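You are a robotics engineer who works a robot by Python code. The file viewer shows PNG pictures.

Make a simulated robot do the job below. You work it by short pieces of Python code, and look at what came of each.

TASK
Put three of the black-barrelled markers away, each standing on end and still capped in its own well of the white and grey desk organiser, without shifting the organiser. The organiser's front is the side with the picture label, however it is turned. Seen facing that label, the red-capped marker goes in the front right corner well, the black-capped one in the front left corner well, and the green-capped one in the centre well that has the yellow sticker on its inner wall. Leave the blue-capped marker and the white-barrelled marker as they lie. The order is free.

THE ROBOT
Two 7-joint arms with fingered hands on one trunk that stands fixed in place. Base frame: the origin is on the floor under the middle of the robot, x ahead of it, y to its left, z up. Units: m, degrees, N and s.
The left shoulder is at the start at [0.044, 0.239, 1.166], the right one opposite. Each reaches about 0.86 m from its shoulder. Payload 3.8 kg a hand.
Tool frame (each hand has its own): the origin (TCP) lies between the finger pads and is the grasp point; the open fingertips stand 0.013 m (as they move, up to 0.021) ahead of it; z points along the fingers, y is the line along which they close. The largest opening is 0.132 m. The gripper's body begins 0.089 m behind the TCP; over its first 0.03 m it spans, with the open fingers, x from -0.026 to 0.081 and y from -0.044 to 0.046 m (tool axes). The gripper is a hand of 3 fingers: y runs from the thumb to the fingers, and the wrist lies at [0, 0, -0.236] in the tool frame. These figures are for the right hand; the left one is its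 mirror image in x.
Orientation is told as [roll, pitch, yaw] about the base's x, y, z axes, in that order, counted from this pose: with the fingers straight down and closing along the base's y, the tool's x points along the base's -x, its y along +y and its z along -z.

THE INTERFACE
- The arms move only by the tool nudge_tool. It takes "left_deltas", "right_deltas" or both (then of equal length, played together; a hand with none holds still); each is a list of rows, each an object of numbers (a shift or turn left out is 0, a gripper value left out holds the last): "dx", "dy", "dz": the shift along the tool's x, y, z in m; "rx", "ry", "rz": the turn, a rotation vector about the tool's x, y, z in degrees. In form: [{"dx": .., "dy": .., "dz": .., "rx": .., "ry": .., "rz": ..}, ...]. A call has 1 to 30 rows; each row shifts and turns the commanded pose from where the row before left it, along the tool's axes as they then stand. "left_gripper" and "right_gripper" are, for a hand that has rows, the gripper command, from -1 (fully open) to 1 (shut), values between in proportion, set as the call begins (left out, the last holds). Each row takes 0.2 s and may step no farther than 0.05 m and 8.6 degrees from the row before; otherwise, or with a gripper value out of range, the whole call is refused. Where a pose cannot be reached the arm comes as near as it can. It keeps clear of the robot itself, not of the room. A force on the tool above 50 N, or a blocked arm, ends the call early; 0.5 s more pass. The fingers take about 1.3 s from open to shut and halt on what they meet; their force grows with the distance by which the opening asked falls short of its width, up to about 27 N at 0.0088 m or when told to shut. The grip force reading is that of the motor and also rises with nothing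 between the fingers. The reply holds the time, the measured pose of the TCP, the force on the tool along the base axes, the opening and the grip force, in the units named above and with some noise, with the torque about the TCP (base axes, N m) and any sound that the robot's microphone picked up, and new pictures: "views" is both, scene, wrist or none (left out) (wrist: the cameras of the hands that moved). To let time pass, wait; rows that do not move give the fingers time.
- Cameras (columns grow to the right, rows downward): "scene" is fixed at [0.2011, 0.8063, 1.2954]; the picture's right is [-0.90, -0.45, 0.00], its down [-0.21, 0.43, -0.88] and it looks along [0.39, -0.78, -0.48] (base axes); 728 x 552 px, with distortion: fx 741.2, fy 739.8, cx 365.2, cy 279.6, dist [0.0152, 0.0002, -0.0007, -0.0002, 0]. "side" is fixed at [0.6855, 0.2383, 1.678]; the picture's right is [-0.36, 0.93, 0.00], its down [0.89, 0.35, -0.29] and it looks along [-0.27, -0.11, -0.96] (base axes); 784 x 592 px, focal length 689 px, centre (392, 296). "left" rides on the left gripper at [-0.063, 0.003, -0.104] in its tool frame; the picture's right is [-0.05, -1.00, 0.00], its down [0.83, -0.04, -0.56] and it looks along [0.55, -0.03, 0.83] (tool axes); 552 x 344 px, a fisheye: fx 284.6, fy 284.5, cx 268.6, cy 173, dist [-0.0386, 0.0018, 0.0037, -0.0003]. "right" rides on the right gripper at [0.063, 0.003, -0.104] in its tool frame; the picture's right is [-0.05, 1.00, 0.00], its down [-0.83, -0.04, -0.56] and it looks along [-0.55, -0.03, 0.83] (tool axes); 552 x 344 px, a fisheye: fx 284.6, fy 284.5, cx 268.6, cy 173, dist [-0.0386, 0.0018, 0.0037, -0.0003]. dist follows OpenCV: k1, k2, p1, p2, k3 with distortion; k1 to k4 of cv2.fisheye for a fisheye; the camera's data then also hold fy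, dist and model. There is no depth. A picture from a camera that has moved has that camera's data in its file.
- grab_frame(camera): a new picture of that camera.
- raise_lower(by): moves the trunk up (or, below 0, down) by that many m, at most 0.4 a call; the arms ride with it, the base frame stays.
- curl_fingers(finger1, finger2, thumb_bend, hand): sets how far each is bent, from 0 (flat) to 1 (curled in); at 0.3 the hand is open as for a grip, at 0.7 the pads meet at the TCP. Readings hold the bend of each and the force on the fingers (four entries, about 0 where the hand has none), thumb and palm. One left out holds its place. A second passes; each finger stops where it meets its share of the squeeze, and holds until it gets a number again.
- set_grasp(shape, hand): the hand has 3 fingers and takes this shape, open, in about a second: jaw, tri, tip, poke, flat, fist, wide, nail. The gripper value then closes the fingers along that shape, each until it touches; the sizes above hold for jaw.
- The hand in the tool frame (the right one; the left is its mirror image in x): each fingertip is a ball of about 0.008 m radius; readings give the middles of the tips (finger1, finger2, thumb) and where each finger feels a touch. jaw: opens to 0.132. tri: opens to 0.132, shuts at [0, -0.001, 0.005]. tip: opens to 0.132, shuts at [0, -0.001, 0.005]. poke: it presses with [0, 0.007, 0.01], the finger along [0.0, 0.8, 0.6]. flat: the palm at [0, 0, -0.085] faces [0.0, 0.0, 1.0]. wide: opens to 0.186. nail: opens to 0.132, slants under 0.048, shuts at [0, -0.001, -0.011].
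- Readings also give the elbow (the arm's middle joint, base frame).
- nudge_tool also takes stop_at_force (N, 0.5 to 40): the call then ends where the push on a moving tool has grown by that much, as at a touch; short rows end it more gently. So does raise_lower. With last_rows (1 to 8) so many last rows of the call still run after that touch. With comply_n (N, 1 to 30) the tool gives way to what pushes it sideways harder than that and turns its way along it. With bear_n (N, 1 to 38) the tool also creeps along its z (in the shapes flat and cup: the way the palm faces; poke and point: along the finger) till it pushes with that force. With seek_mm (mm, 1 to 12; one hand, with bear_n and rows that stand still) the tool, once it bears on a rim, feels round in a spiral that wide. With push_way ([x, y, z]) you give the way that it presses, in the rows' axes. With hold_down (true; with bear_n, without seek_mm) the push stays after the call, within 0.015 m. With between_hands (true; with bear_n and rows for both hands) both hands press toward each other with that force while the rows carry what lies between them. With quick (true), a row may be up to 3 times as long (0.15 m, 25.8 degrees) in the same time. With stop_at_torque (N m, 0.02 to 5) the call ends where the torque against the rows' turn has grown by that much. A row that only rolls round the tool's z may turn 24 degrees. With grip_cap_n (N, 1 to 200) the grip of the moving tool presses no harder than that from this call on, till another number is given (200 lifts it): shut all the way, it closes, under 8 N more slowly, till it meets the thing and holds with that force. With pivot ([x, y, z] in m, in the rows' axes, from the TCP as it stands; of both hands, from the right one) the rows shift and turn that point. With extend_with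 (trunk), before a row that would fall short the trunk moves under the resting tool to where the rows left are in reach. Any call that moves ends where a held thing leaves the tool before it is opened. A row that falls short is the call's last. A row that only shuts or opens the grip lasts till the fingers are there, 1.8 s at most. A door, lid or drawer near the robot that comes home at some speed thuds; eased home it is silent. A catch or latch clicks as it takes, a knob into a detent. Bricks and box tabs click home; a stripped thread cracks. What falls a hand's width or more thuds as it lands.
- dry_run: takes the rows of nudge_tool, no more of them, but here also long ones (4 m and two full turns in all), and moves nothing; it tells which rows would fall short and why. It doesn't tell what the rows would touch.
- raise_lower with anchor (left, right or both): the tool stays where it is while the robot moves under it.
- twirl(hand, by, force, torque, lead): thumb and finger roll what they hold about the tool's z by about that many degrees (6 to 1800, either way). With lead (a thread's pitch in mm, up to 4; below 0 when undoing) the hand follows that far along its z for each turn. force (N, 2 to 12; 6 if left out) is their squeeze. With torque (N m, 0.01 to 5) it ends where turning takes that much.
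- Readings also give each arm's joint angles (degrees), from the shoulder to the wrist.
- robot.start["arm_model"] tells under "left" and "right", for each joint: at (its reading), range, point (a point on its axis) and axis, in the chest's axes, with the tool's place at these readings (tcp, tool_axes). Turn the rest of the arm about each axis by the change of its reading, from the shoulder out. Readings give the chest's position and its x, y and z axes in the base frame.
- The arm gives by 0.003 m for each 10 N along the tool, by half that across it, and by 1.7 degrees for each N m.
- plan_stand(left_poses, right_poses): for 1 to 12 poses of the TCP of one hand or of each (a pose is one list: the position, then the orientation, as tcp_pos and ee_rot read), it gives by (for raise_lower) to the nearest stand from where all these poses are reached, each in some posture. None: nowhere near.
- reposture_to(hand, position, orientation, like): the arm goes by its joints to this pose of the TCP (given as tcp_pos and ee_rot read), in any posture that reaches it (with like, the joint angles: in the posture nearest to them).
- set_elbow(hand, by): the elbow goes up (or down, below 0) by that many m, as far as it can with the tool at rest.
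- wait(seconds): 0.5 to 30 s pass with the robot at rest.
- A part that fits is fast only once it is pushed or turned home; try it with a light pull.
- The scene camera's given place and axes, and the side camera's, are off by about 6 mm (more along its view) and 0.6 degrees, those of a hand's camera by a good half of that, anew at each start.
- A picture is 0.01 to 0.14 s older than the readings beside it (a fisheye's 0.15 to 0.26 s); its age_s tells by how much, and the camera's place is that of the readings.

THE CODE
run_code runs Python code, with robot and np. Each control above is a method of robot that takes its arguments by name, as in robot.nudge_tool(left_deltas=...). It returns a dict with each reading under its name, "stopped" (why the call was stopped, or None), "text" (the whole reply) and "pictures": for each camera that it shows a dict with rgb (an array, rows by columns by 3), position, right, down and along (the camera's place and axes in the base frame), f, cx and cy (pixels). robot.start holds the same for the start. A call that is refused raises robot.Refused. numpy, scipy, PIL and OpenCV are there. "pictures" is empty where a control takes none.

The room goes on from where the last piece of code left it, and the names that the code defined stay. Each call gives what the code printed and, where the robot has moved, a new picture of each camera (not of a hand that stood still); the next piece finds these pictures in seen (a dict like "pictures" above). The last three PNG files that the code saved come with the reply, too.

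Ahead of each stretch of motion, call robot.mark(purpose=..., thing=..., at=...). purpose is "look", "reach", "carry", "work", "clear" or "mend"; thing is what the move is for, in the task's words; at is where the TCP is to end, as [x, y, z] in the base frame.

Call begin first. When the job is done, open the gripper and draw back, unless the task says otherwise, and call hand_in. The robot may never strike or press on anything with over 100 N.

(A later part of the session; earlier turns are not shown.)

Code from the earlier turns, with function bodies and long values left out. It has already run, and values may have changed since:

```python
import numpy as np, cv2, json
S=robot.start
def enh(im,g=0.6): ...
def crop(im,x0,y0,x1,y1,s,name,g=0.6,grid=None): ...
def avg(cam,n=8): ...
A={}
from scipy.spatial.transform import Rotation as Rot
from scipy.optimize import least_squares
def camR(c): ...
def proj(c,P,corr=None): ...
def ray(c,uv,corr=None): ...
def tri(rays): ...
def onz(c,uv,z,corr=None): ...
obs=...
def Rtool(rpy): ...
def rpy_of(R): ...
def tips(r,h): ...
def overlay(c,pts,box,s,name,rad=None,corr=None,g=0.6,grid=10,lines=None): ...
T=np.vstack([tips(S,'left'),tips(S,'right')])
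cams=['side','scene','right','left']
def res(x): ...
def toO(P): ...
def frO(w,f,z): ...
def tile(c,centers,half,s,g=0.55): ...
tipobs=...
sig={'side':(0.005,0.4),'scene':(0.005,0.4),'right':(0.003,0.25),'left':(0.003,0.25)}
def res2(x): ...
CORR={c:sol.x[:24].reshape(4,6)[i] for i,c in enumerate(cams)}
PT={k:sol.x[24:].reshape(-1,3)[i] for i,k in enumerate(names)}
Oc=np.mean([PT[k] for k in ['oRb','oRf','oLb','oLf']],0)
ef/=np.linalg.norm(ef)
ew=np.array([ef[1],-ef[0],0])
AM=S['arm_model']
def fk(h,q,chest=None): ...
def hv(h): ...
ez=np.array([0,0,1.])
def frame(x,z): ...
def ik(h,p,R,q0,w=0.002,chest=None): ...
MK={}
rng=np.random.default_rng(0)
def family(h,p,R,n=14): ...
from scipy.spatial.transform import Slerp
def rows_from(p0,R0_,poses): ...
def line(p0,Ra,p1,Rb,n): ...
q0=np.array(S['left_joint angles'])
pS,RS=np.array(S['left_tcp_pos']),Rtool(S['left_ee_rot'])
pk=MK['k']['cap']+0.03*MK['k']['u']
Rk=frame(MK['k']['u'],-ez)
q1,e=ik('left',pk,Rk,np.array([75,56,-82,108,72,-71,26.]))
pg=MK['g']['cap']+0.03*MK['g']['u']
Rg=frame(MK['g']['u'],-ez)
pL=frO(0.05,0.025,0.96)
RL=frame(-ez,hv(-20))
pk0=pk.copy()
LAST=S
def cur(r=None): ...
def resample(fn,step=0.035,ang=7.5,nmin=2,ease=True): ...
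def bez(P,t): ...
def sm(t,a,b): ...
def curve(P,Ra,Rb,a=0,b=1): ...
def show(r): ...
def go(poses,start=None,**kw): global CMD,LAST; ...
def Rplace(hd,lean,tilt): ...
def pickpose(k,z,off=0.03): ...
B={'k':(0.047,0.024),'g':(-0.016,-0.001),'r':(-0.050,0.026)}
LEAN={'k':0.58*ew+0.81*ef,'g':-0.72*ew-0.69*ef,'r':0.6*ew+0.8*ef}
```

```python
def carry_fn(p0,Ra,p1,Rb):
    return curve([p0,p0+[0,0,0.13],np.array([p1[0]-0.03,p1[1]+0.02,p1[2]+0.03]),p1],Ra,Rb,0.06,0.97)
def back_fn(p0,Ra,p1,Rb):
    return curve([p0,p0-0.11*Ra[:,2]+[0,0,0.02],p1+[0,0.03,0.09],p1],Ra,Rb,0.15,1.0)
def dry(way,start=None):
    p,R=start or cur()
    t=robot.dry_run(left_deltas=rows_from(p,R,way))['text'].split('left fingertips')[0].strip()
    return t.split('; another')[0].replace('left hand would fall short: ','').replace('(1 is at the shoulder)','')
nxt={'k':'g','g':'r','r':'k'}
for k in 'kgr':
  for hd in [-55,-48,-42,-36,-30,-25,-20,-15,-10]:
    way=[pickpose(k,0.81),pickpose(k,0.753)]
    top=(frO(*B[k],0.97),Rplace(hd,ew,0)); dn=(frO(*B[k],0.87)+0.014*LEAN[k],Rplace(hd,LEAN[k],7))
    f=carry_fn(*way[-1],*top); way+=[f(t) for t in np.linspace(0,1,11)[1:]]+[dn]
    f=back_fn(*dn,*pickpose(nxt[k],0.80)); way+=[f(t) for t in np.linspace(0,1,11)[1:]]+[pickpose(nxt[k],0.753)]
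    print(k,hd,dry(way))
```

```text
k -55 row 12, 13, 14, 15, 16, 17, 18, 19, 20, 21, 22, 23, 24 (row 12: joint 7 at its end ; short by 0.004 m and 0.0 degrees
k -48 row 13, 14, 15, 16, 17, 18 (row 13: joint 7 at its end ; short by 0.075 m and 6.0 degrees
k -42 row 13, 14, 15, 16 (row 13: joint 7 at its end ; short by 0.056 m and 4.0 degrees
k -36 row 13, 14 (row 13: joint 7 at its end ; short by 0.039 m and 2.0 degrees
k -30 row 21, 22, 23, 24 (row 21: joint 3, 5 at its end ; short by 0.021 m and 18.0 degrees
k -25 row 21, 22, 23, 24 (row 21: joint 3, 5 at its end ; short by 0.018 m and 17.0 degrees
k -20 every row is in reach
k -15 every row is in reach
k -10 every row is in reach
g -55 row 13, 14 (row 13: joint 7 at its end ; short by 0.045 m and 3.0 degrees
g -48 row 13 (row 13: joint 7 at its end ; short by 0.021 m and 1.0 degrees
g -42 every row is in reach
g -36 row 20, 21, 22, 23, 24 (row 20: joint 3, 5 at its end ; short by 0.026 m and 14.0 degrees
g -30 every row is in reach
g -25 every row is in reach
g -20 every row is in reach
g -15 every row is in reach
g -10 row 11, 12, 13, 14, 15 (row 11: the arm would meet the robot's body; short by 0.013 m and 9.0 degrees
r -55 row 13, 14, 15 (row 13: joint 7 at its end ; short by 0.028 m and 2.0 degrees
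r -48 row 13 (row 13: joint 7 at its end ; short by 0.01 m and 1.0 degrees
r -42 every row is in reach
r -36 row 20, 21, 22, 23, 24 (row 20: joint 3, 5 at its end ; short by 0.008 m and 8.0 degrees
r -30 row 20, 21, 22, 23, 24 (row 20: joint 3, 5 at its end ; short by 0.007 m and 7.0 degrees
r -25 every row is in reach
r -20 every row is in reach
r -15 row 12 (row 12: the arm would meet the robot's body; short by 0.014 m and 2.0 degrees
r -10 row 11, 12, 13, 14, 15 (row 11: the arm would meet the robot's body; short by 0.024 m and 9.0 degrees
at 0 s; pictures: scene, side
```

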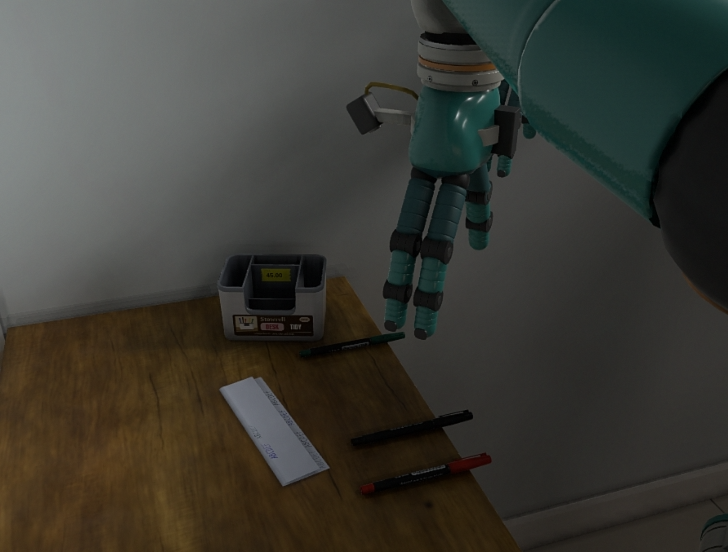

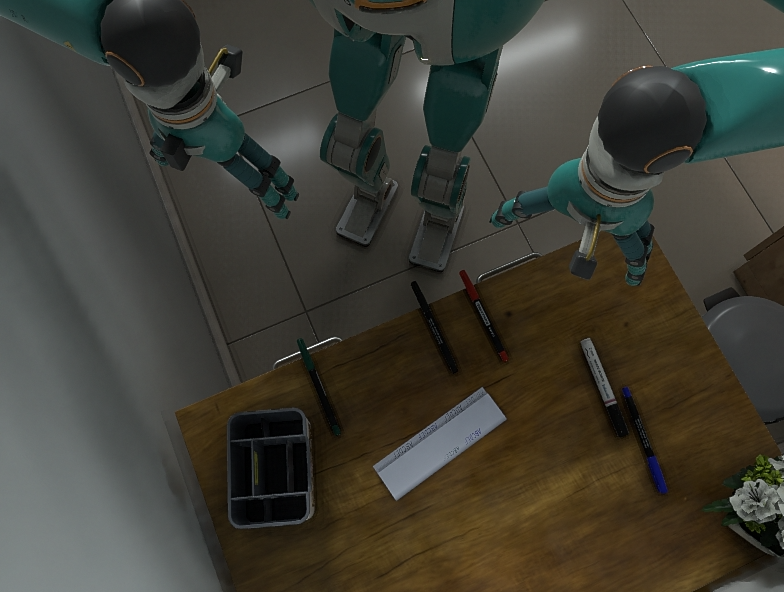

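```python
pk,Rk=pickpose('k',0.80)
robot.mark(purpose="reach",thing="black-capped marker",at=[float(x) for x in pickpose('k',0.754)[0]])
r=robot.set_grasp(shape='nail',hand='left'); LAST=r
p0,Ra=cur()
path=resample(curve([p0,p0+[0.01,-0.05,-0.05],pk+[0,0,0.08],pk],Ra,Rk,0,1),step=0.035,ang=8.0)
print(len(path))
def curve_lin(P,Ra,Rb,a=0,b=1):
    sl=Slerp([0,1],Rot.from_matrix([Ra,Rb])); return lambda t:(bez(P,t),sl(float(np.clip((t-a)/(b-a),0,1))).as_matrix())
path=resample(curve_lin([p0,p0+[0.01,-0.05,-0.05],pk+[0,0,0.08],pk],Ra,Rk,0,0.92),step=0.035,ang=8.0)
d=dry(path); print(len(path),d)
if d.startswith('every'):
    r=go(path,left_gripper=0.58)
    print(r['text'])
```

```text
19
20 every row is in reach
{'time_s': 5.3, 'stopped': None, 'left_tcp_pos': [0.4145, 0.1751, 0.8012], 'left_ee_rot': [-0.1, -0.1, -135.5], 'left_force': [0.7, 0.1, 0.0], 'left_wrist_torque': [0.0, 0.01, 0.0], 'left_gripper_width': 0.0275, 'left_gripper_force': 0.0, 'left_finger forces': [0.1, 0.1, 0.0, 0.1, 0.1, 0.1], 'left_fingertips': [[-0.012, 0.0222, -0.0091], [0.0114, 0.0233, -0.0096], [0.0001, -0.0236, -0.0124]], 'left_joint angles': [65.2, 55.1, -62.5, 111.4, -109.9, 86.4, -157.6], 'left_elbow': [0.278, 0.4398, 1.067], 'right_elbow': [0.3507, -0.341, 1.1922], 'chest position': [0.0023, -0.0005, 1.1635]}
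time_s: 5.3
left_tcp_pos: [0.4145, 0.1751, 0.8012]
left_ee_rot: [-0.1, -0.1, -135.5]
left_force: [0.7, 0.1, 0.0]
left_wrist_torque: [0.0, 0.01, 0.0]
left_gripper_width: 0.0275
left_gripper_force: 0.0
left_shape: nail
left_bend: [0.67, 0.67, 0.51]
left_finger forces: [0.1, 0.1, 0.0, 0.1, 0.1, 0.1]
left_fingertips: [[-0.012, 0.0222, -0.0091], [0.0114, 0.0233, -0.0096], [0.0001, -0.0236, -0.0124]]
left_joint angles: [65.2, 55.1, -62.5, 111.4, -109.9, 86.4, -157.6]
left_elbow: [0.278, 0.4398, 1.067]
right_tcp_pos: [0.435, -0.0583, 1.0027]
right_ee_rot: [0.0, 0.1, 0.0]
right_force: [0.4, 0.3, -0.7]
right_wrist_torque: [-0.01, 0.01, -0.01]
right_gripper_width: 0.1319
right_gripper_force: 0.1
right_shape: jaw
right_bend: [0.3, 0.3, 0.3]
right_finger forces: [0.0, 0.1, 0.0, 0.0, 0.0, 0.0]
right_fingertips: [[0.0112, 0.0741, 0.0046], [-0.012, 0.0731, 0.0047], [-0.0004, -0.0754, 0.0052]]
right_joint angles: [96.6, 44.7, -61.9, 103.4, 93.8, -99.3, -10.5]
right_elbow: [0.3507, -0.341, 1.1922]
left joints allow a turn about the tool's z of: [10.0, -340.0]
trunk travel left (down, up): [-0.458, 0.023]
chest position: [0.0023, -0.0005, 1.1635]
chest axes: [[0.9733, 0.0, -0.2297], [0.0, 1.0, 0.0], [0.2297, 0.0, 0.9733]]
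at 5 s; pictures: scene, left, side
```

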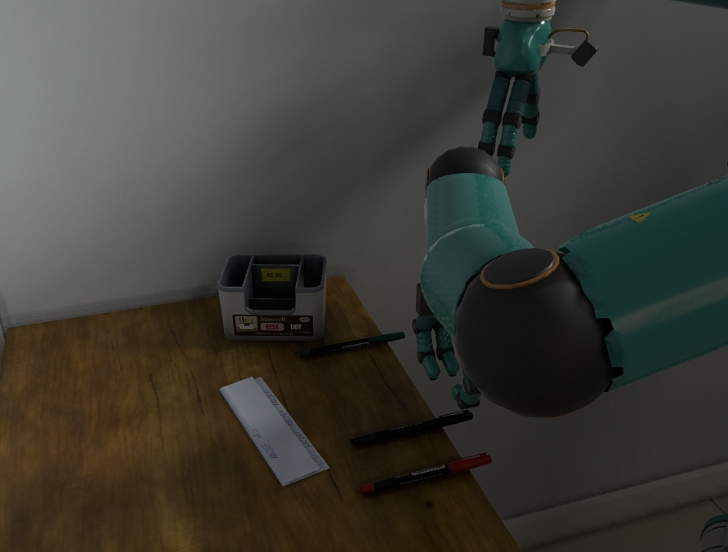

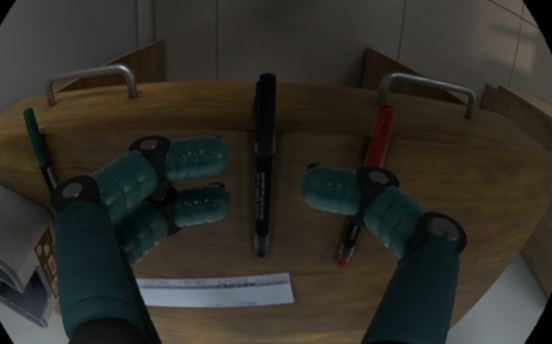

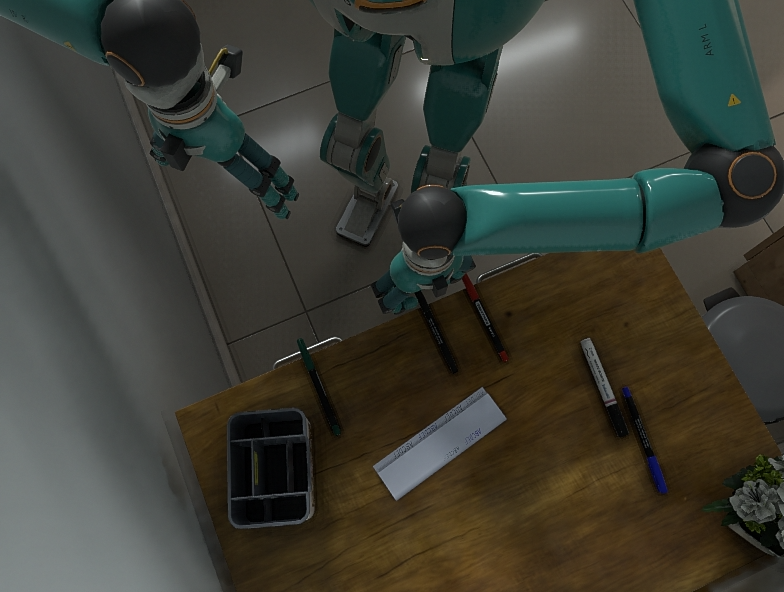

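```python
L1,_=avg('left',5); SC1,_=avg('scene',4); RC1,_=avg('right',4)
T1=tips(LAST,'left'); print(T1)
mk=[PT[k] for k in ['kcap','ktail','rcap','rtail','gcap','gtail']]
overlay(L1,list(T1)+mk,(120,55,430,285),4,'a.png',corr=CORR['left'],g=0.5)
overlay(SC1,list(T1),(390,290,510,450),7,'b.png',0.008,corr=CORR['scene'],g=0.5)
overlay(RC1,list(T1),(370,0,552,130),6,'c.png',0.008,corr=CORR['right'],g=0.5)
print(proj(L1,np.vstack([T1,mk]),CORR['left']).round(1))
```

```text
[[0.42152358 0.15085472 0.81028217]
 [0.43898585 0.16647139 0.81073941]
 [0.39806055 0.19200256 0.81364098]]
[[205.1 145.1]
 [206.4 193.6]
 [320.1 180.5]
 [267.6  69.1]
 [259.8 251.4]
 [387.8 101. ]
 [341.3 260.8]
 [ 26.2 106. ]
 [ 79.1 242.1]]
at 5 s; pictures: a.png, b.png, c.png
```

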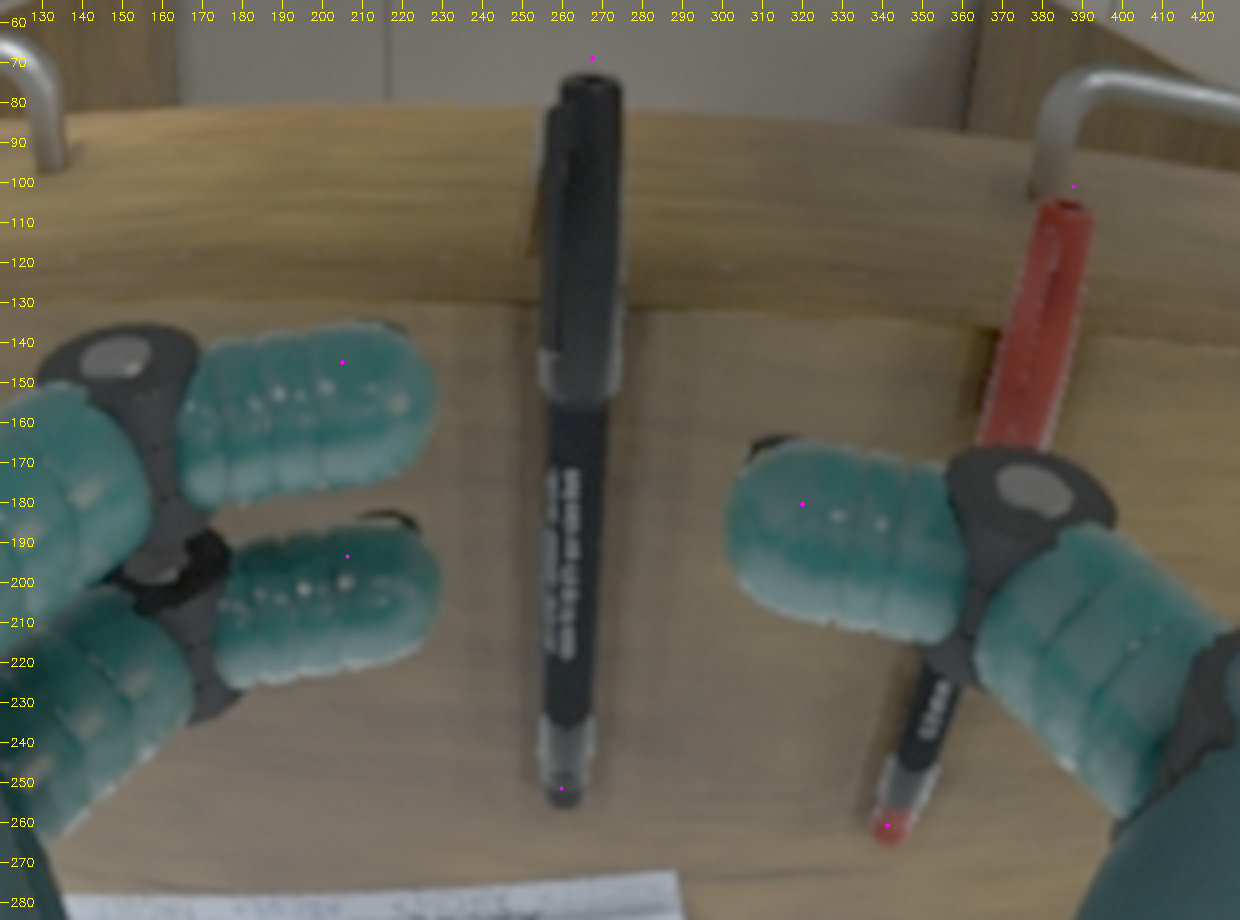

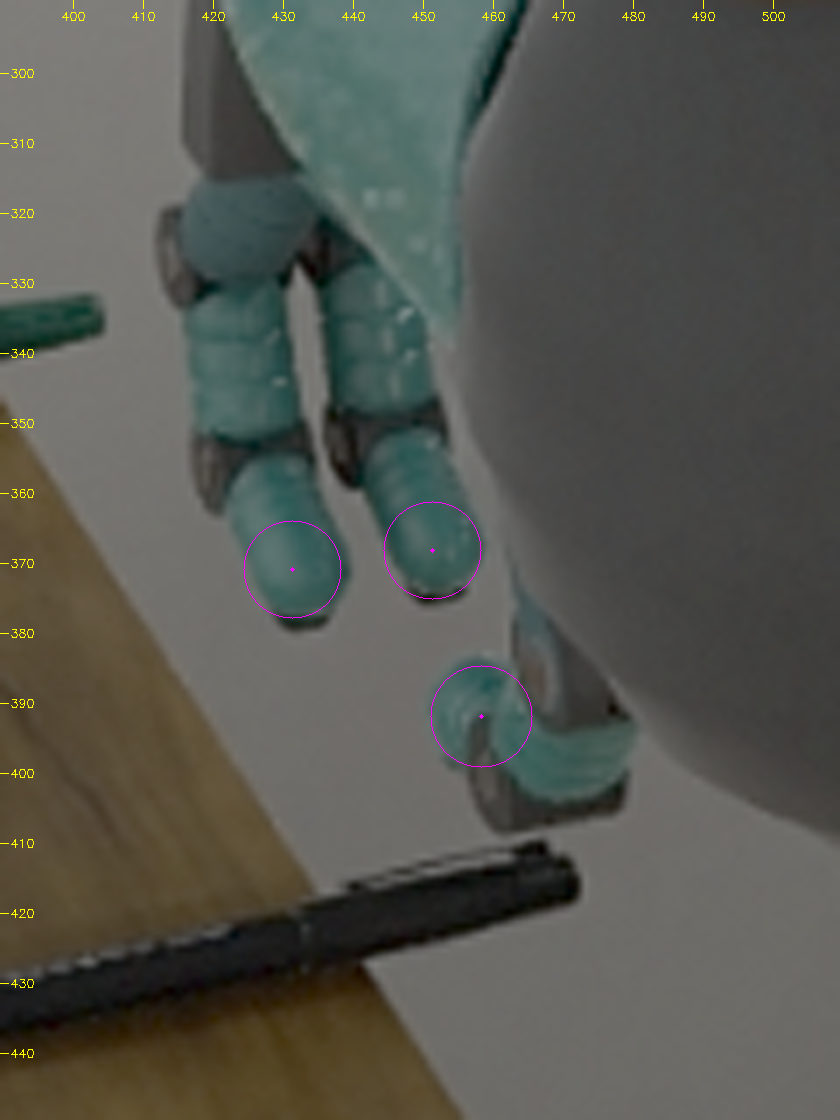

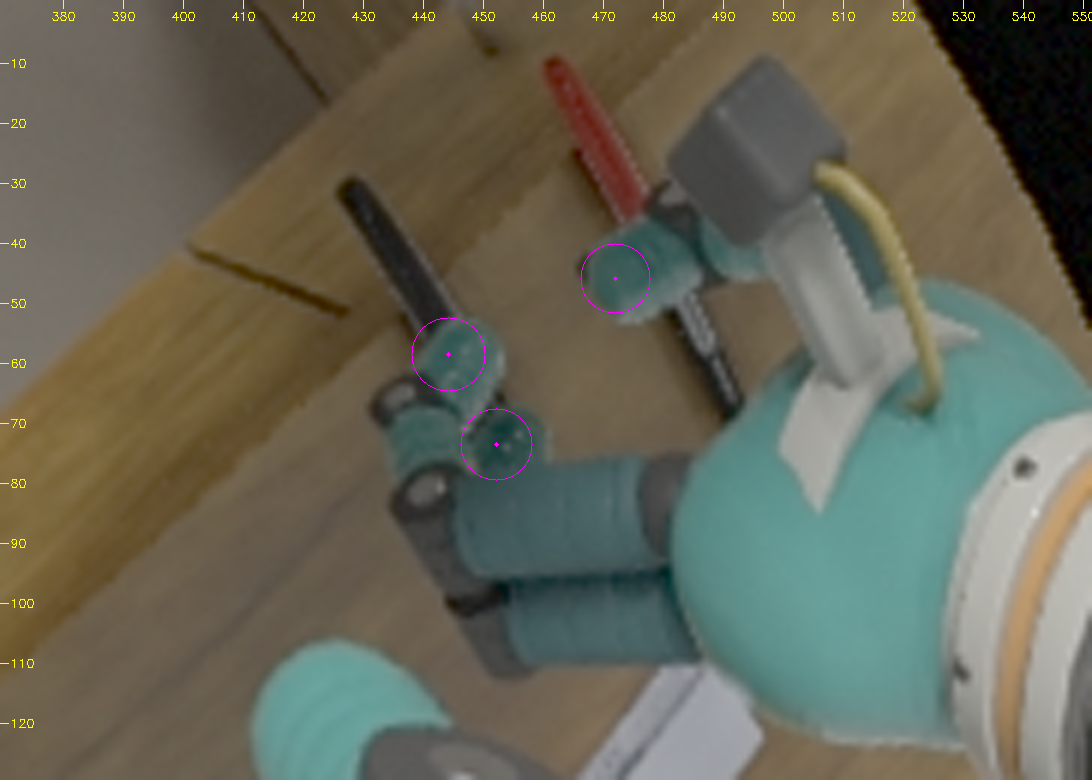

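```python
VIEWS={c:dict(cam=c,c=A[c],pts={k:o[c] for k,o in obs.items() if c in o},known=[(T[j],uv) for j,uv in tipobs[c].items()]) for c in cams}
VIEWS['L1']=dict(cam='left',c=L1,pts=dict(kcap=(267.3,74.8),ktail=(260.2,253.8),rcap=(386,106),rtail=(341.5,262.8)),known=list(zip(T1,[(209.3,154),(212,202.5),(321,186)])))
VIEWS['SC1']=dict(cam='scene',c=SC1,pts={},known=list(zip(T1,[(451.8,368),(432,370.8),(458.3,390.7)])))
VIEWS['RC1']=dict(cam='right',c=RC1,pts={},known=list(zip(T1,[(446.8,58.7),(454.3,73),(473.3,47)])))
def BA(verbose=True):
    global CORR,PT,Oc,ef,ew
    names=list(PT); hv_=[v for v in VIEWS if VIEWS[v]['cam']=='left']; nP=len(names)
    def unpack(x): return x[:24].reshape(4,6),x[24:24+3*nP].reshape(-1,3),x[24+3*nP:].reshape(-1,6)
    def f(x,pr=False):
        C,P,E=unpack(x); out=[]
        for i,c in enumerate(cams): out+=list(C[i,:3]/sig[c][0])+list(np.degrees(C[i,3:])/sig[c][1])
        for e in E: out+=list(e[:3]/0.0005)+list(np.degrees(e[3:])/0.1)
        for v,V in VIEWS.items():
            cr=C[cams.index(V['cam'])]; ce=cr+(E[hv_.index(v)] if v in hv_ else 0)
            if V['pts']:
                X=P[[names.index(k) for k in V['pts']]]; e=proj(V['c'],X,ce)-np.array(list(V['pts'].values()))
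                s=np.hypot(0.45,0.0004*V['c']['f']/np.linalg.norm(X-V['c']['position'],axis=1))[:,None]; out+=list((e/s).ravel())
                if pr: print(v,dict(zip(V['pts'],e.round(1).tolist())))
            if V['known']:
                X=np.array([a for a,b in V['known']]); e=proj(V['c'],X,cr)-np.array([b for a,b in V['known']])
                s=np.hypot(0.5,0.0008*V['c']['f']/np.linalg.norm(X-V['c']['position'],axis=1))[:,None]; out+=list((e/s).ravel())
                if pr: print(v,'known',e.round(1).tolist())
        g=lambda k:P[names.index(k)]
        for grp in (['gtail','ktail','rtail','btail'],['knot','knot2','p1','p3'],['oRb','oRf','oLb','oLf']):
            zs=np.array([g(k)[2] for k in grp]); out+=list((zs-zs.mean())/0.0007)
        return np.array(out)
    x0=np.r_[np.concatenate([CORR[c] for c in cams]),np.concatenate([PT[k] for k in names]),np.zeros(6*len(hv_))]
    s=least_squares(f,x0,loss='soft_l1',x_scale=1e-3,max_nfev=40); C,P,E=unpack(s.x)
    CORR={c:C[i] for i,c in enumerate(cams)}; PT={k:P[i] for i,k in enumerate(names)}
    if verbose: f(s.x,True)
    for c in cams: print(c,(CORR[c][:3]*1000).round(1),np.degrees(CORR[c][3:]).round(2))
    Oc=np.mean([PT[k] for k in ['oRb','oRf','oLb','oLf']],0)
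    ef=(PT['oRf']+PT['oLf']-PT['oRb']-PT['oLb']); ef[2]=0; ef/=np.linalg.norm(ef); ew=np.array([ef[1],-ef[0],0])
    print('Oc',Oc.round(4),'desk',np.mean([PT[k][2] for k in ['knot','knot2','p1','p3']]).round(4))
    for k in 'krg':
        a,b=PT[k+'cap'],PT[k+'tail']; u=b-a; L=np.linalg.norm(u); u[2]=0; u/=np.linalg.norm(u)
        MK[k]=dict(cap=a,u=u,L=L); print(k,a.round(4),b.round(4),round(L,4),np.degrees(np.arctan2(u[1],u[0])).round(1))
BA()
p,R=cur()
for k in ['kcap','ktail']: print(k,(R.T@(PT[k]-p)).round(4))
print('edge',(R.T@(onz(L1,(240,131),0.751,CORR['left'])-p)).round(4),'cap joint',(R.T@(onz(L1,(264,152),0.757,CORR['left'])-p)).round(4))
```

```text
side {'gcap': [-0.6, -0.2], 'gtail': [0.1, -0.1], 'kcap': [-0.2, 0.0], 'ktail': [0.3, 0.3], 'rcap': [-0.3, 0.1], 'rtail': [0.3, -0.5], 'knot': [0.2, 0.1], 'knot2': [0.2, -0.0], 'p1': [-0.2, 0.1], 'p2': [-0.1, 0.1], 'p3': [-0.1, -0.1], 'p4': [0.0, 0.0], 'wtail': [-0.0, -0.1], 'btail': [-0.3, 0.2], 'oRb': [0.1, 0.0], 'oRf': [-0.3, 0.2], 'oLb': [0.0, 0.1], 'oLf': [-0.1, 0.0], 'oRm': [0.4, 0.2], 'oLm': [0.1, -0.1]}
side known [[-0.2, 0.1], [0.3, 0.4], [-0.4, -2.0], [0.3, -0.3], [1.1, -0.4]]
scene {'gcap': [0.2, 0.4], 'gtail': [-0.2, -0.1], 'kcap': [-0.3, -0.1], 'ktail': [0.0, -0.1], 'rcap': [-0.4, -0.0], 'rtail': [-0.4, -0.1], 'knot': [0.4, -0.0], 'p1': [0.2, 0.2], 'p2': [0.1, 0.1], 'p3': [-0.1, 0.1], 'p4': [0.0, -0.0], 'oRb': [0.2, 0.1], 'oRf': [0.0, 0.2], 'oLb': [0.2, -0.4], 'oLf': [0.2, 0.2], 'oRm': [0.1, -0.2], 'oLm': [-0.1, -0.0]}
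scene known [[-1.1, 0.3], [1.0, -0.0], [1.3, -1.5], [-1.0, -0.4], [-0.2, 0.3]]
right {'gcap': [0.5, 0.3], 'gtail': [-0.1, -0.1], 'kcap': [-0.0, 0.3], 'ktail': [-0.2, -0.6], 'rcap': [-0.0, 0.3], 'rtail': [0.1, -0.5], 'knot': [0.4, 0.1], 'p1': [0.1, 0.1], 'p2': [0.1, 0.1], 'wtail': [-0.3, 0.4], 'btail': [0.5, -0.1], 'oRb': [0.0, 0.4], 'oRf': [0.1, -0.4], 'oLb': [0.2, -0.1], 'oLf': [0.1, 0.2], 'oRm': [-0.3, -0.0], 'oLm': [-0.1, 0.0]}
right known [[1.9, 1.2], [-0.4, 0.8], [-0.0, -1.3]]
left {'kcap': [-0.3, 0.3], 'rcap': [-0.2, 0.2], 'knot': [0.3, -0.4], 'knot2': [0.2, -0.1], 'wtail': [-0.1, 0.2], 'btail': [-0.0, 0.1]}
left known [[0.7, 1.5], [2.4, 3.9], [2.2, 5.4]]
L1 {'kcap': [0.2, -0.3], 'ktail': [-0.2, 0.0], 'rcap': [0.5, -0.4], 'rtail': [-0.5, 0.0]}
L1 known [[-2.0, -3.7], [-3.6, -4.4], [0.6, -0.6]]
SC1 known [[-0.2, -0.3], [-0.2, -0.3], [0.4, 0.7]]
RC1 known [[-2.1, -0.5], [-1.5, 0.2], [-0.7, -1.4]]
side [ 0.8 -3.7 -8.5] [0.17 0.16 0.24]
scene [ 0.7 -4.7  8.6] [0.14 0.21 0.25]
right [-0.6  3.7  1.5] [ 0.31 -0.03  0.07]
left [ 2.1 -2.2 -1.9] [ 0.21  0.05 -0.22]
Oc [0.6997 0.0818 0.8331] desk 0.7511
k [0.393  0.1542 0.7568] [0.4939 0.2545 0.7554] 0.1424 44.8
r [0.3521 0.2125 0.7567] [0.4531 0.3136 0.7552] 0.1428 45.0
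g [0.5285 0.0372 0.7568] [0.6306 0.1373 0.7553] 0.143 44.4
kcap [-0.03   -0.0001  0.0444]
ktail [ 0.1124 -0.0009  0.0456]
edge [0.0077 0.0145 0.0502] cap joint [ 0.0182 -0.0004  0.0442]
at 5 s; pictures: none, as the robot has not moved
```

```python
pk,Rk=pickpose('k',0.759,off=0.032)
p0,Ra=cur()
r=go(resample(curve_lin([p0,pk+[0,0,0.02],pk],Ra,Rk,0,0.6),step=0.02,nmin=3))
r=robot.nudge_tool(left_deltas=[dict(dz=0.003)]*4,stop_at_force=2.5); LAST=r; show(r)
```

```text
{'time_s': 6.5, 'stopped': None, 'left_tcp_pos': [0.4161, 0.1772, 0.7563], 'left_ee_rot': [0.0, -0.1, -134.9], 'left_force': [0.6, 0.6, 0.2], 'left_wrist_torque': [0.0, 0.03, 0.0], 'left_gripper_width': 0.0275, 'left_gripper_force': 0.0, 'left_finger forces': [0.1, 0.1, 0.0, 0.1, 0.0, 0.0], 'left_fingertips': [[-0.012, 0.0222, -0.0091], [0.0114, 0.0233, -0.0096], [0.0001, -0.0236, -0.0124]], 'left_joint angles': [62.2, 53.1, -65.1, 107.2, -114.0, 82.3, -159.0], 'left_elbow': [0.2687, 0.4353, 1.0442], 'right_elbow': [0.3507, -0.341, 1.1922], 'chest position': [0.0022, -0.0005, 1.1636]}
{'time_s': 8.1, 'stopped': "stopped in row 4 (left hand): the force on the tool changed by as much as was asked; the commanded pose now lies on the row's line, as far along as the tool got", 'left_tcp_pos': [0.4157, 0.1758, 0.7465], 'left_ee_rot': [0.1, -0.1, -134.8], 'left_force': [-0.4, 0.4, 1.1], 'left_wrist_torque': [0.01, 0.02, -0.02], 'left_gripper_width': 0.0274, 'left_gripper_force': 0.1, 'left_finger forces': [0.0, 0.2, 0.0, 0.0, 0.1, 0.0], 'left_fingertips': [[-0.012, 0.0222, -0.0091], [0.0118, 0.0223, -0.0111], [0.0001, -0.0236, -0.0124]], 'left_joint angles': [61.7, 52.2, -65.7, 105.9, -114.9, 81.4, -159.3], 'left_elbow': [0.2716, 0.4313, 1.0362], 'right_elbow': [0.352, -0.3415, 1.187], 'chest position': [0.0022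, -0.0005, 1.1635]}
at 8 s; pictures: scene, left, side
```

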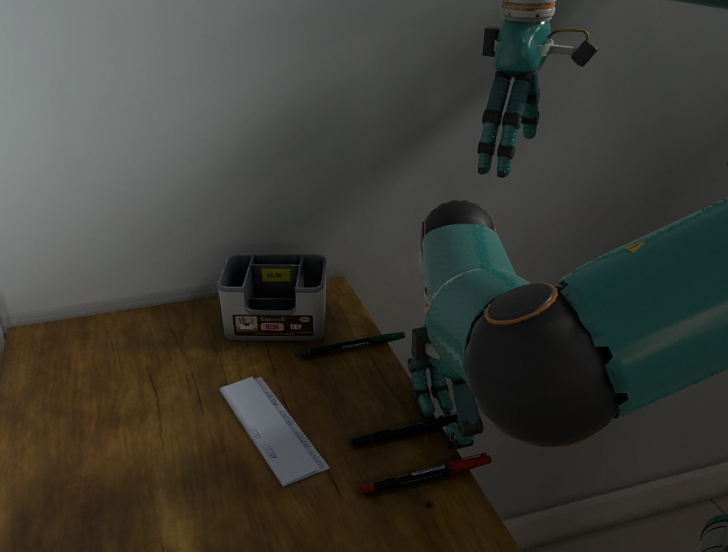

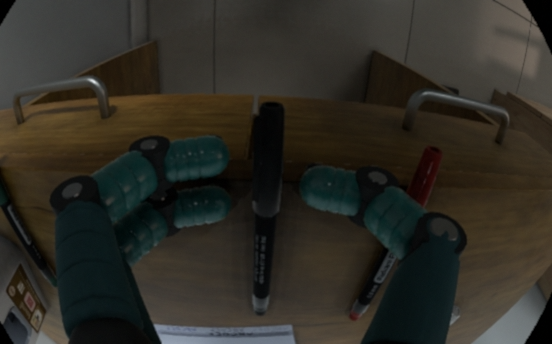

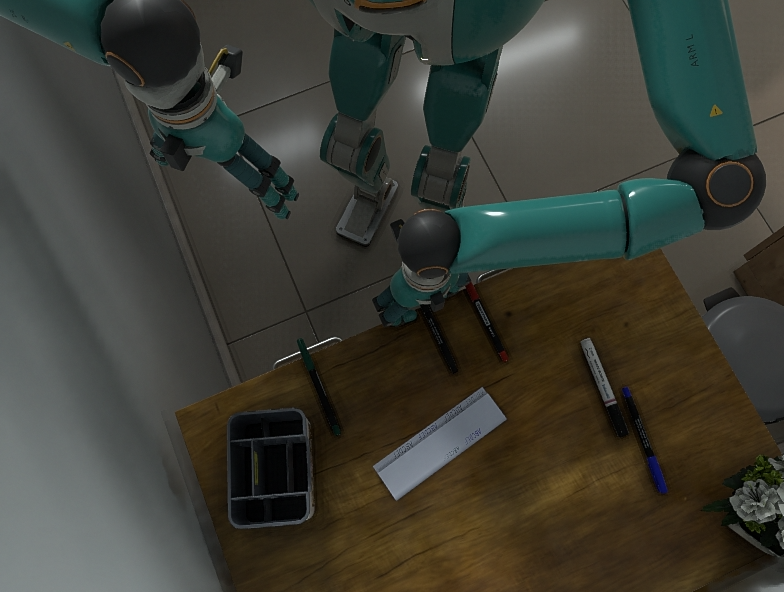

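```python
r=robot.nudge_tool(left_deltas=[dict(dz=0.0)],left_gripper=1.0,grip_cap_n=6); LAST=r; print(r['text'])
L2,_=avg('left',3)
crop(L2['rgb'],150,80,400,330,4,'a.png',g=0.5,grid=10)
```

```text
time_s: 8.8
left_tcp_pos: [0.4157, 0.1758, 0.7465]
left_ee_rot: [0.1, -0.1, -134.9]
left_force: [0.2, -0.3, 0.1]
left_mean force: [0.05, -0.12, 0.29]
left_wrist_torque: [0.0, -0.04, 0.03]
left_gripper_width: 0.0158
left_gripper_force: 0.1
left_shape: nail
left_bend: [0.72, 0.72, 0.55]
left_finger forces: [0.0, 0.1, 0.0, 0.1, 0.1, 0.0]
left_fingertips: [[-0.012, 0.0141, -0.0113], [0.0127, 0.0137, -0.0117], [0.0, -0.0174, -0.0121]]
left_joint angles: [61.7, 52.2, -65.7, 105.9, -114.9, 81.4, -159.3]
left_elbow: [0.2716, 0.4313, 1.0362]
right_tcp_pos: [0.435, -0.0583, 1.0028]
right_ee_rot: [0.0, 0.1, 0.0]
right_force: [0.6, -0.5, 0.3]
right_mean force: [0.07, -0.5, -0.1]
right_wrist_torque: [-0.03, 0.02, 0.02]
right_gripper_width: 0.1319
right_gripper_force: 0.1
right_shape: jaw
right_bend: [0.3, 0.3, 0.3]
right_finger forces: [0.0, 0.1, 0.1, 0.0, 0.1, 0.1]
right_fingertips: [[0.0112, 0.0741, 0.0046], [-0.012, 0.0731, 0.0047], [-0.0004, -0.0754, 0.0052]]
right_joint angles: [96.6, 44.7, -61.9, 103.4, 93.8, -99.3, -10.5]
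right_elbow: [0.351, -0.3409, 1.1903]
left joints allow a turn about the tool's z of: [10.0, -360.0]
trunk travel left (down, up): [-0.458, 0.023]
chest position: [0.0022, -0.0005, 1.1636]
chest axes: [[0.9733, 0.0, -0.2296], [0.0, 1.0, 0.0], [0.2296, 0.0, 0.9733]]
at 9 s; pictures: scene, left, side, a.png
```

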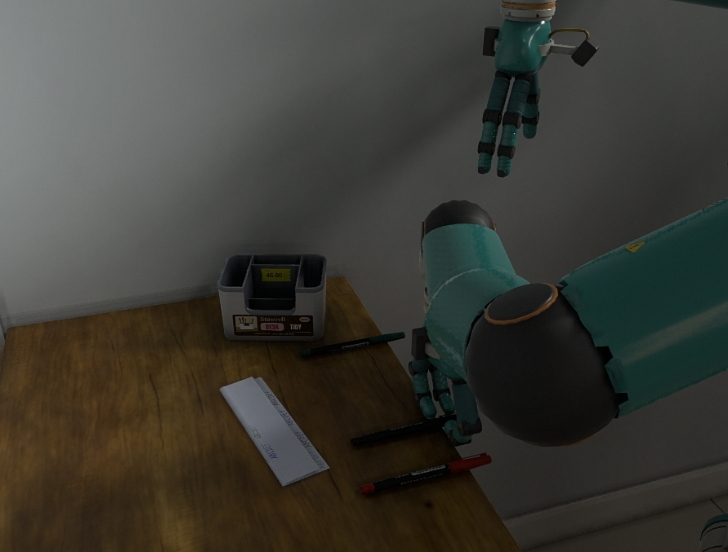

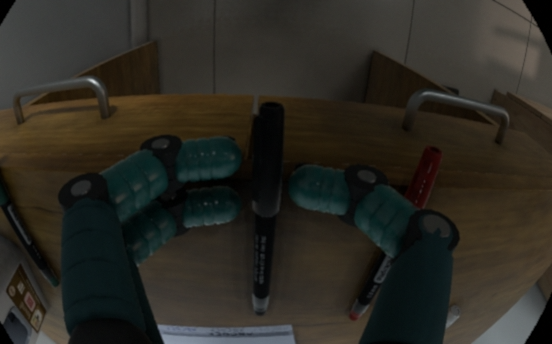

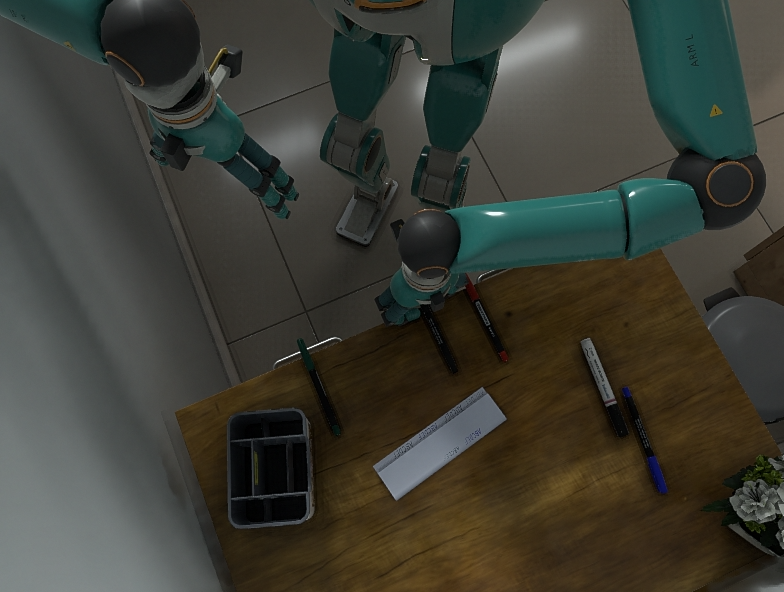

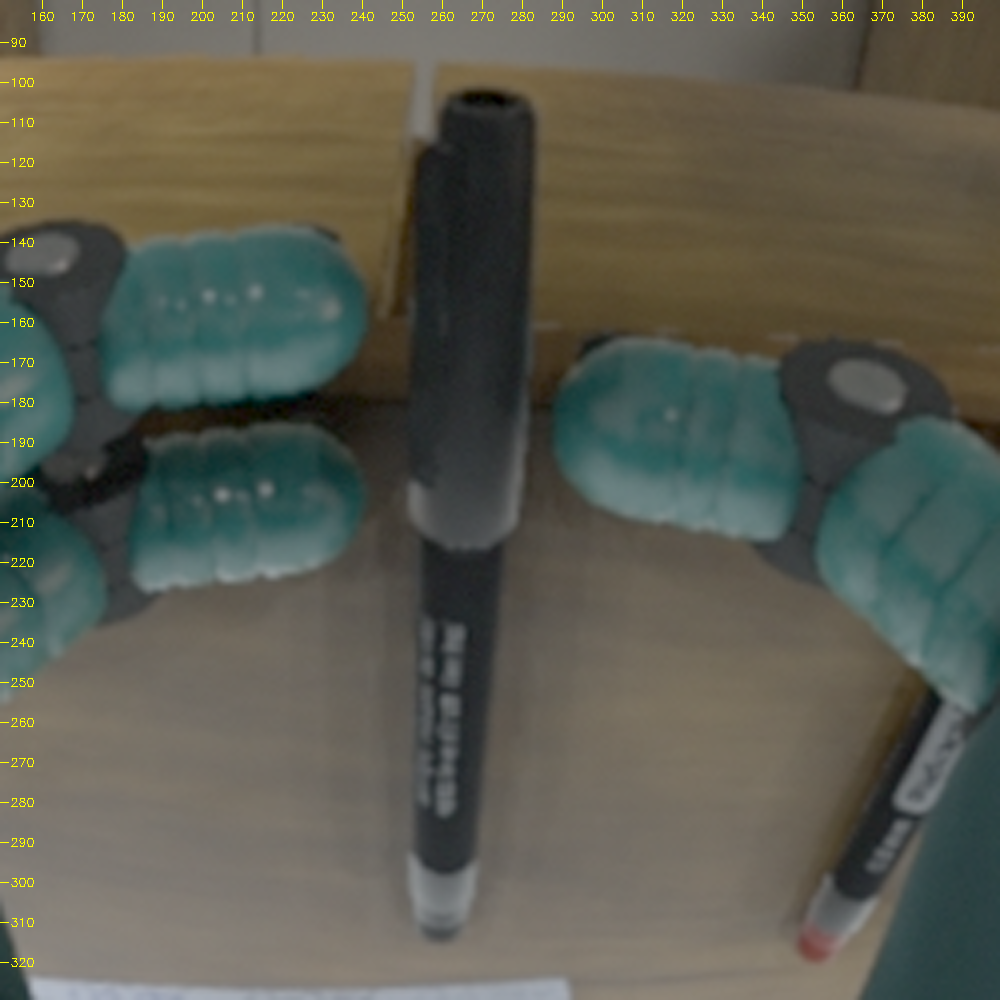

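```python
r=robot.wait(seconds=0.6); LAST=r; show(r)
L2,_=avg('left',3)
crop(L2['rgb'],150,80,400,330,4,'a.png',g=0.5,grid=10)
```

```text
{'time_s': 9.4, 'stopped': None, 'left_tcp_pos': [0.4158, 0.1759, 0.7466], 'left_ee_rot': [0.0, -0.1, -134.8], 'left_force': [-0.9, 0.4, 0.5], 'left_wrist_torque': [0.02, 0.0, -0.01], 'left_gripper_width': 0.0081, 'left_gripper_force': 6.7, 'left_finger forces': [1.2, 0.9, 0.0, 0.0, 1.9, 0.0], 'left_fingertips': [[-0.0116, 0.0094, -0.011], [0.0118, 0.0116, -0.011], [-0.0003, -0.0149, -0.0124]], 'left_joint angles': [61.7, 52.2, -65.7, 105.9, -114.9, 81.4, -159.3], 'left_elbow': [0.2716, 0.4313, 1.0362], 'right_elbow': [0.3507, -0.3437, 1.1851], 'chest position': [0.0023, -0.0005, 1.1635]}
at 9 s; pictures: scene, left, side, a.png
```

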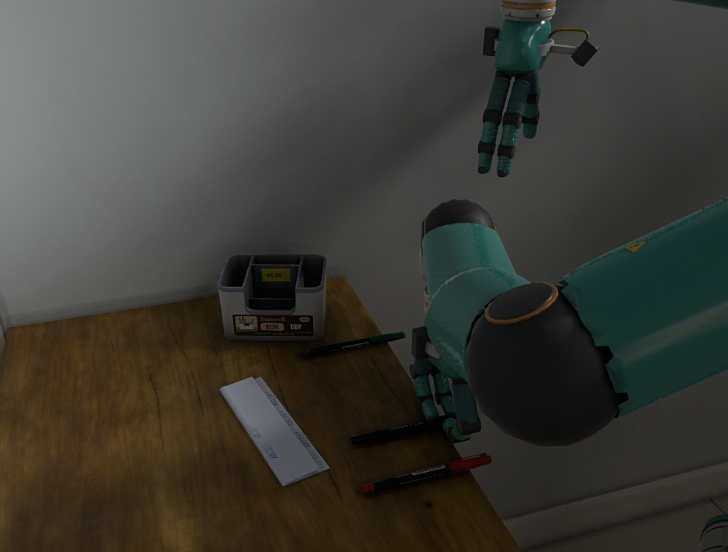

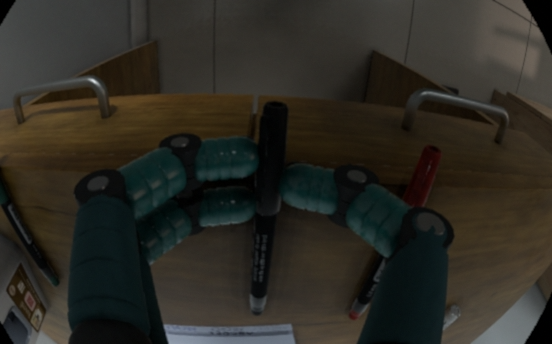

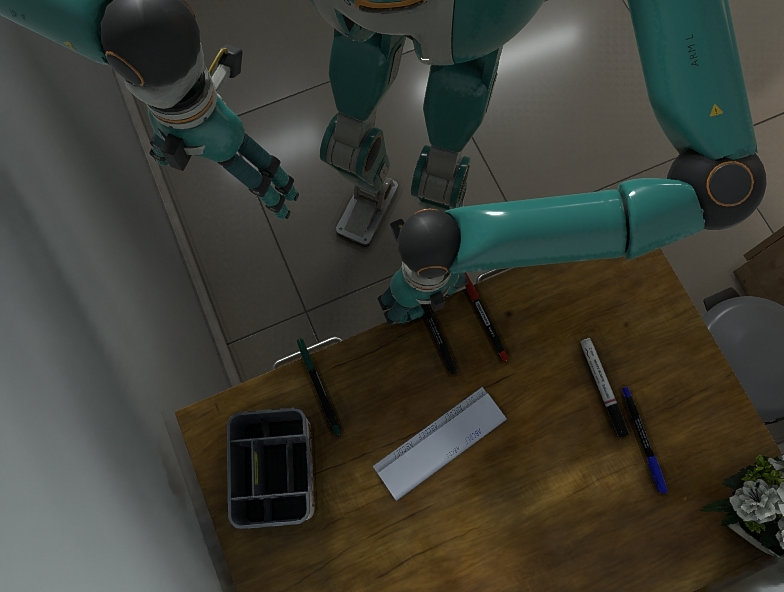

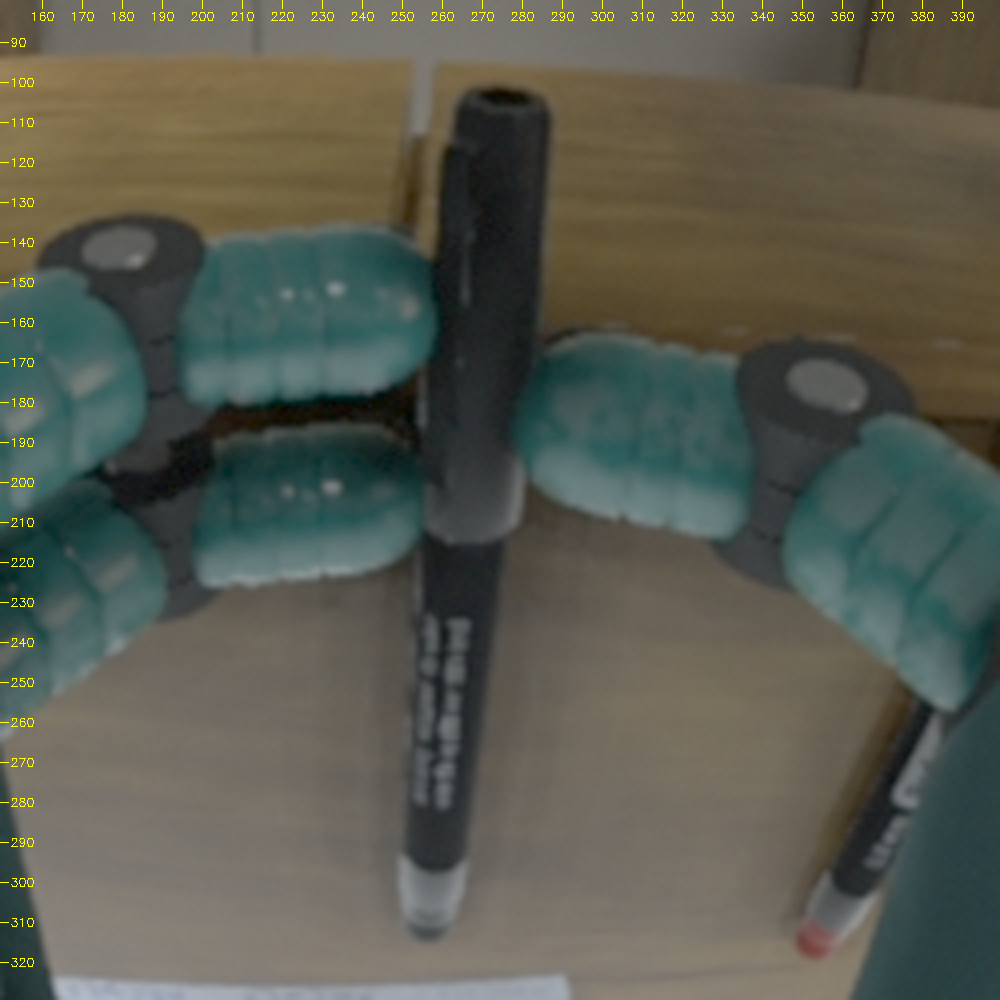

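```python
robot.mark(purpose="carry",thing="black-capped marker",at=[float(x) for x in frO(*B['k'],0.866)])
r=robot.nudge_tool(left_deltas=[dict(dz=-0.005),dict(dz=-0.008),dict(dz=-0.01),dict(dz=-0.012)]); LAST=r; show(r)
L2,_=avg('left',3); SC2,_=avg('scene',3); SD2,_=avg('side',3); RC2,_=avg('right',3)
a=crop(L2['rgb'],150,80,400,330,3,'a.png',g=0.5,grid=10)
crop(SC2['rgb'],330,360,500,470,6,'b.png',g=0.5,grid=10)
crop(SD2['rgb'],390,280,500,400,7,'c.png',g=0.5,grid=10)
```

```text
{'time_s': 10.9, 'stopped': 'stopped in row 4 (left hand): the held thing left the tool; the commanded pose is now the measured one', 'left_tcp_pos': [0.4149, 0.1777, 0.7746], 'left_ee_rot': [0.1, -0.1, -134.8], 'left_force': [0.2, 0.0, 0.1], 'left_wrist_torque': [-0.02, 0.02, 0.02], 'left_gripper_width': 0.0, 'left_gripper_force': 4.7, 'left_finger forces': [0.1, 0.0, 0.0, 0.0, 0.1, 0.1], 'left_fingertips': [[-0.0118, 0.0044, -0.0111], [0.0117, 0.0046, -0.0104], [-0.0002, -0.0081, -0.012]], 'left_joint angles': [63.6, 54.1, -64.3, 108.9, -112.2, 83.7, -158.2], 'left_elbow': [0.2727, 0.4369, 1.0544], 'right_elbow': [0.3507, -0.3437, 1.1851], 'chest position': [0.0024, -0.0004, 1.1635]}
at 11 s; pictures: scene, left, side, a.png, b.png, c.png
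```

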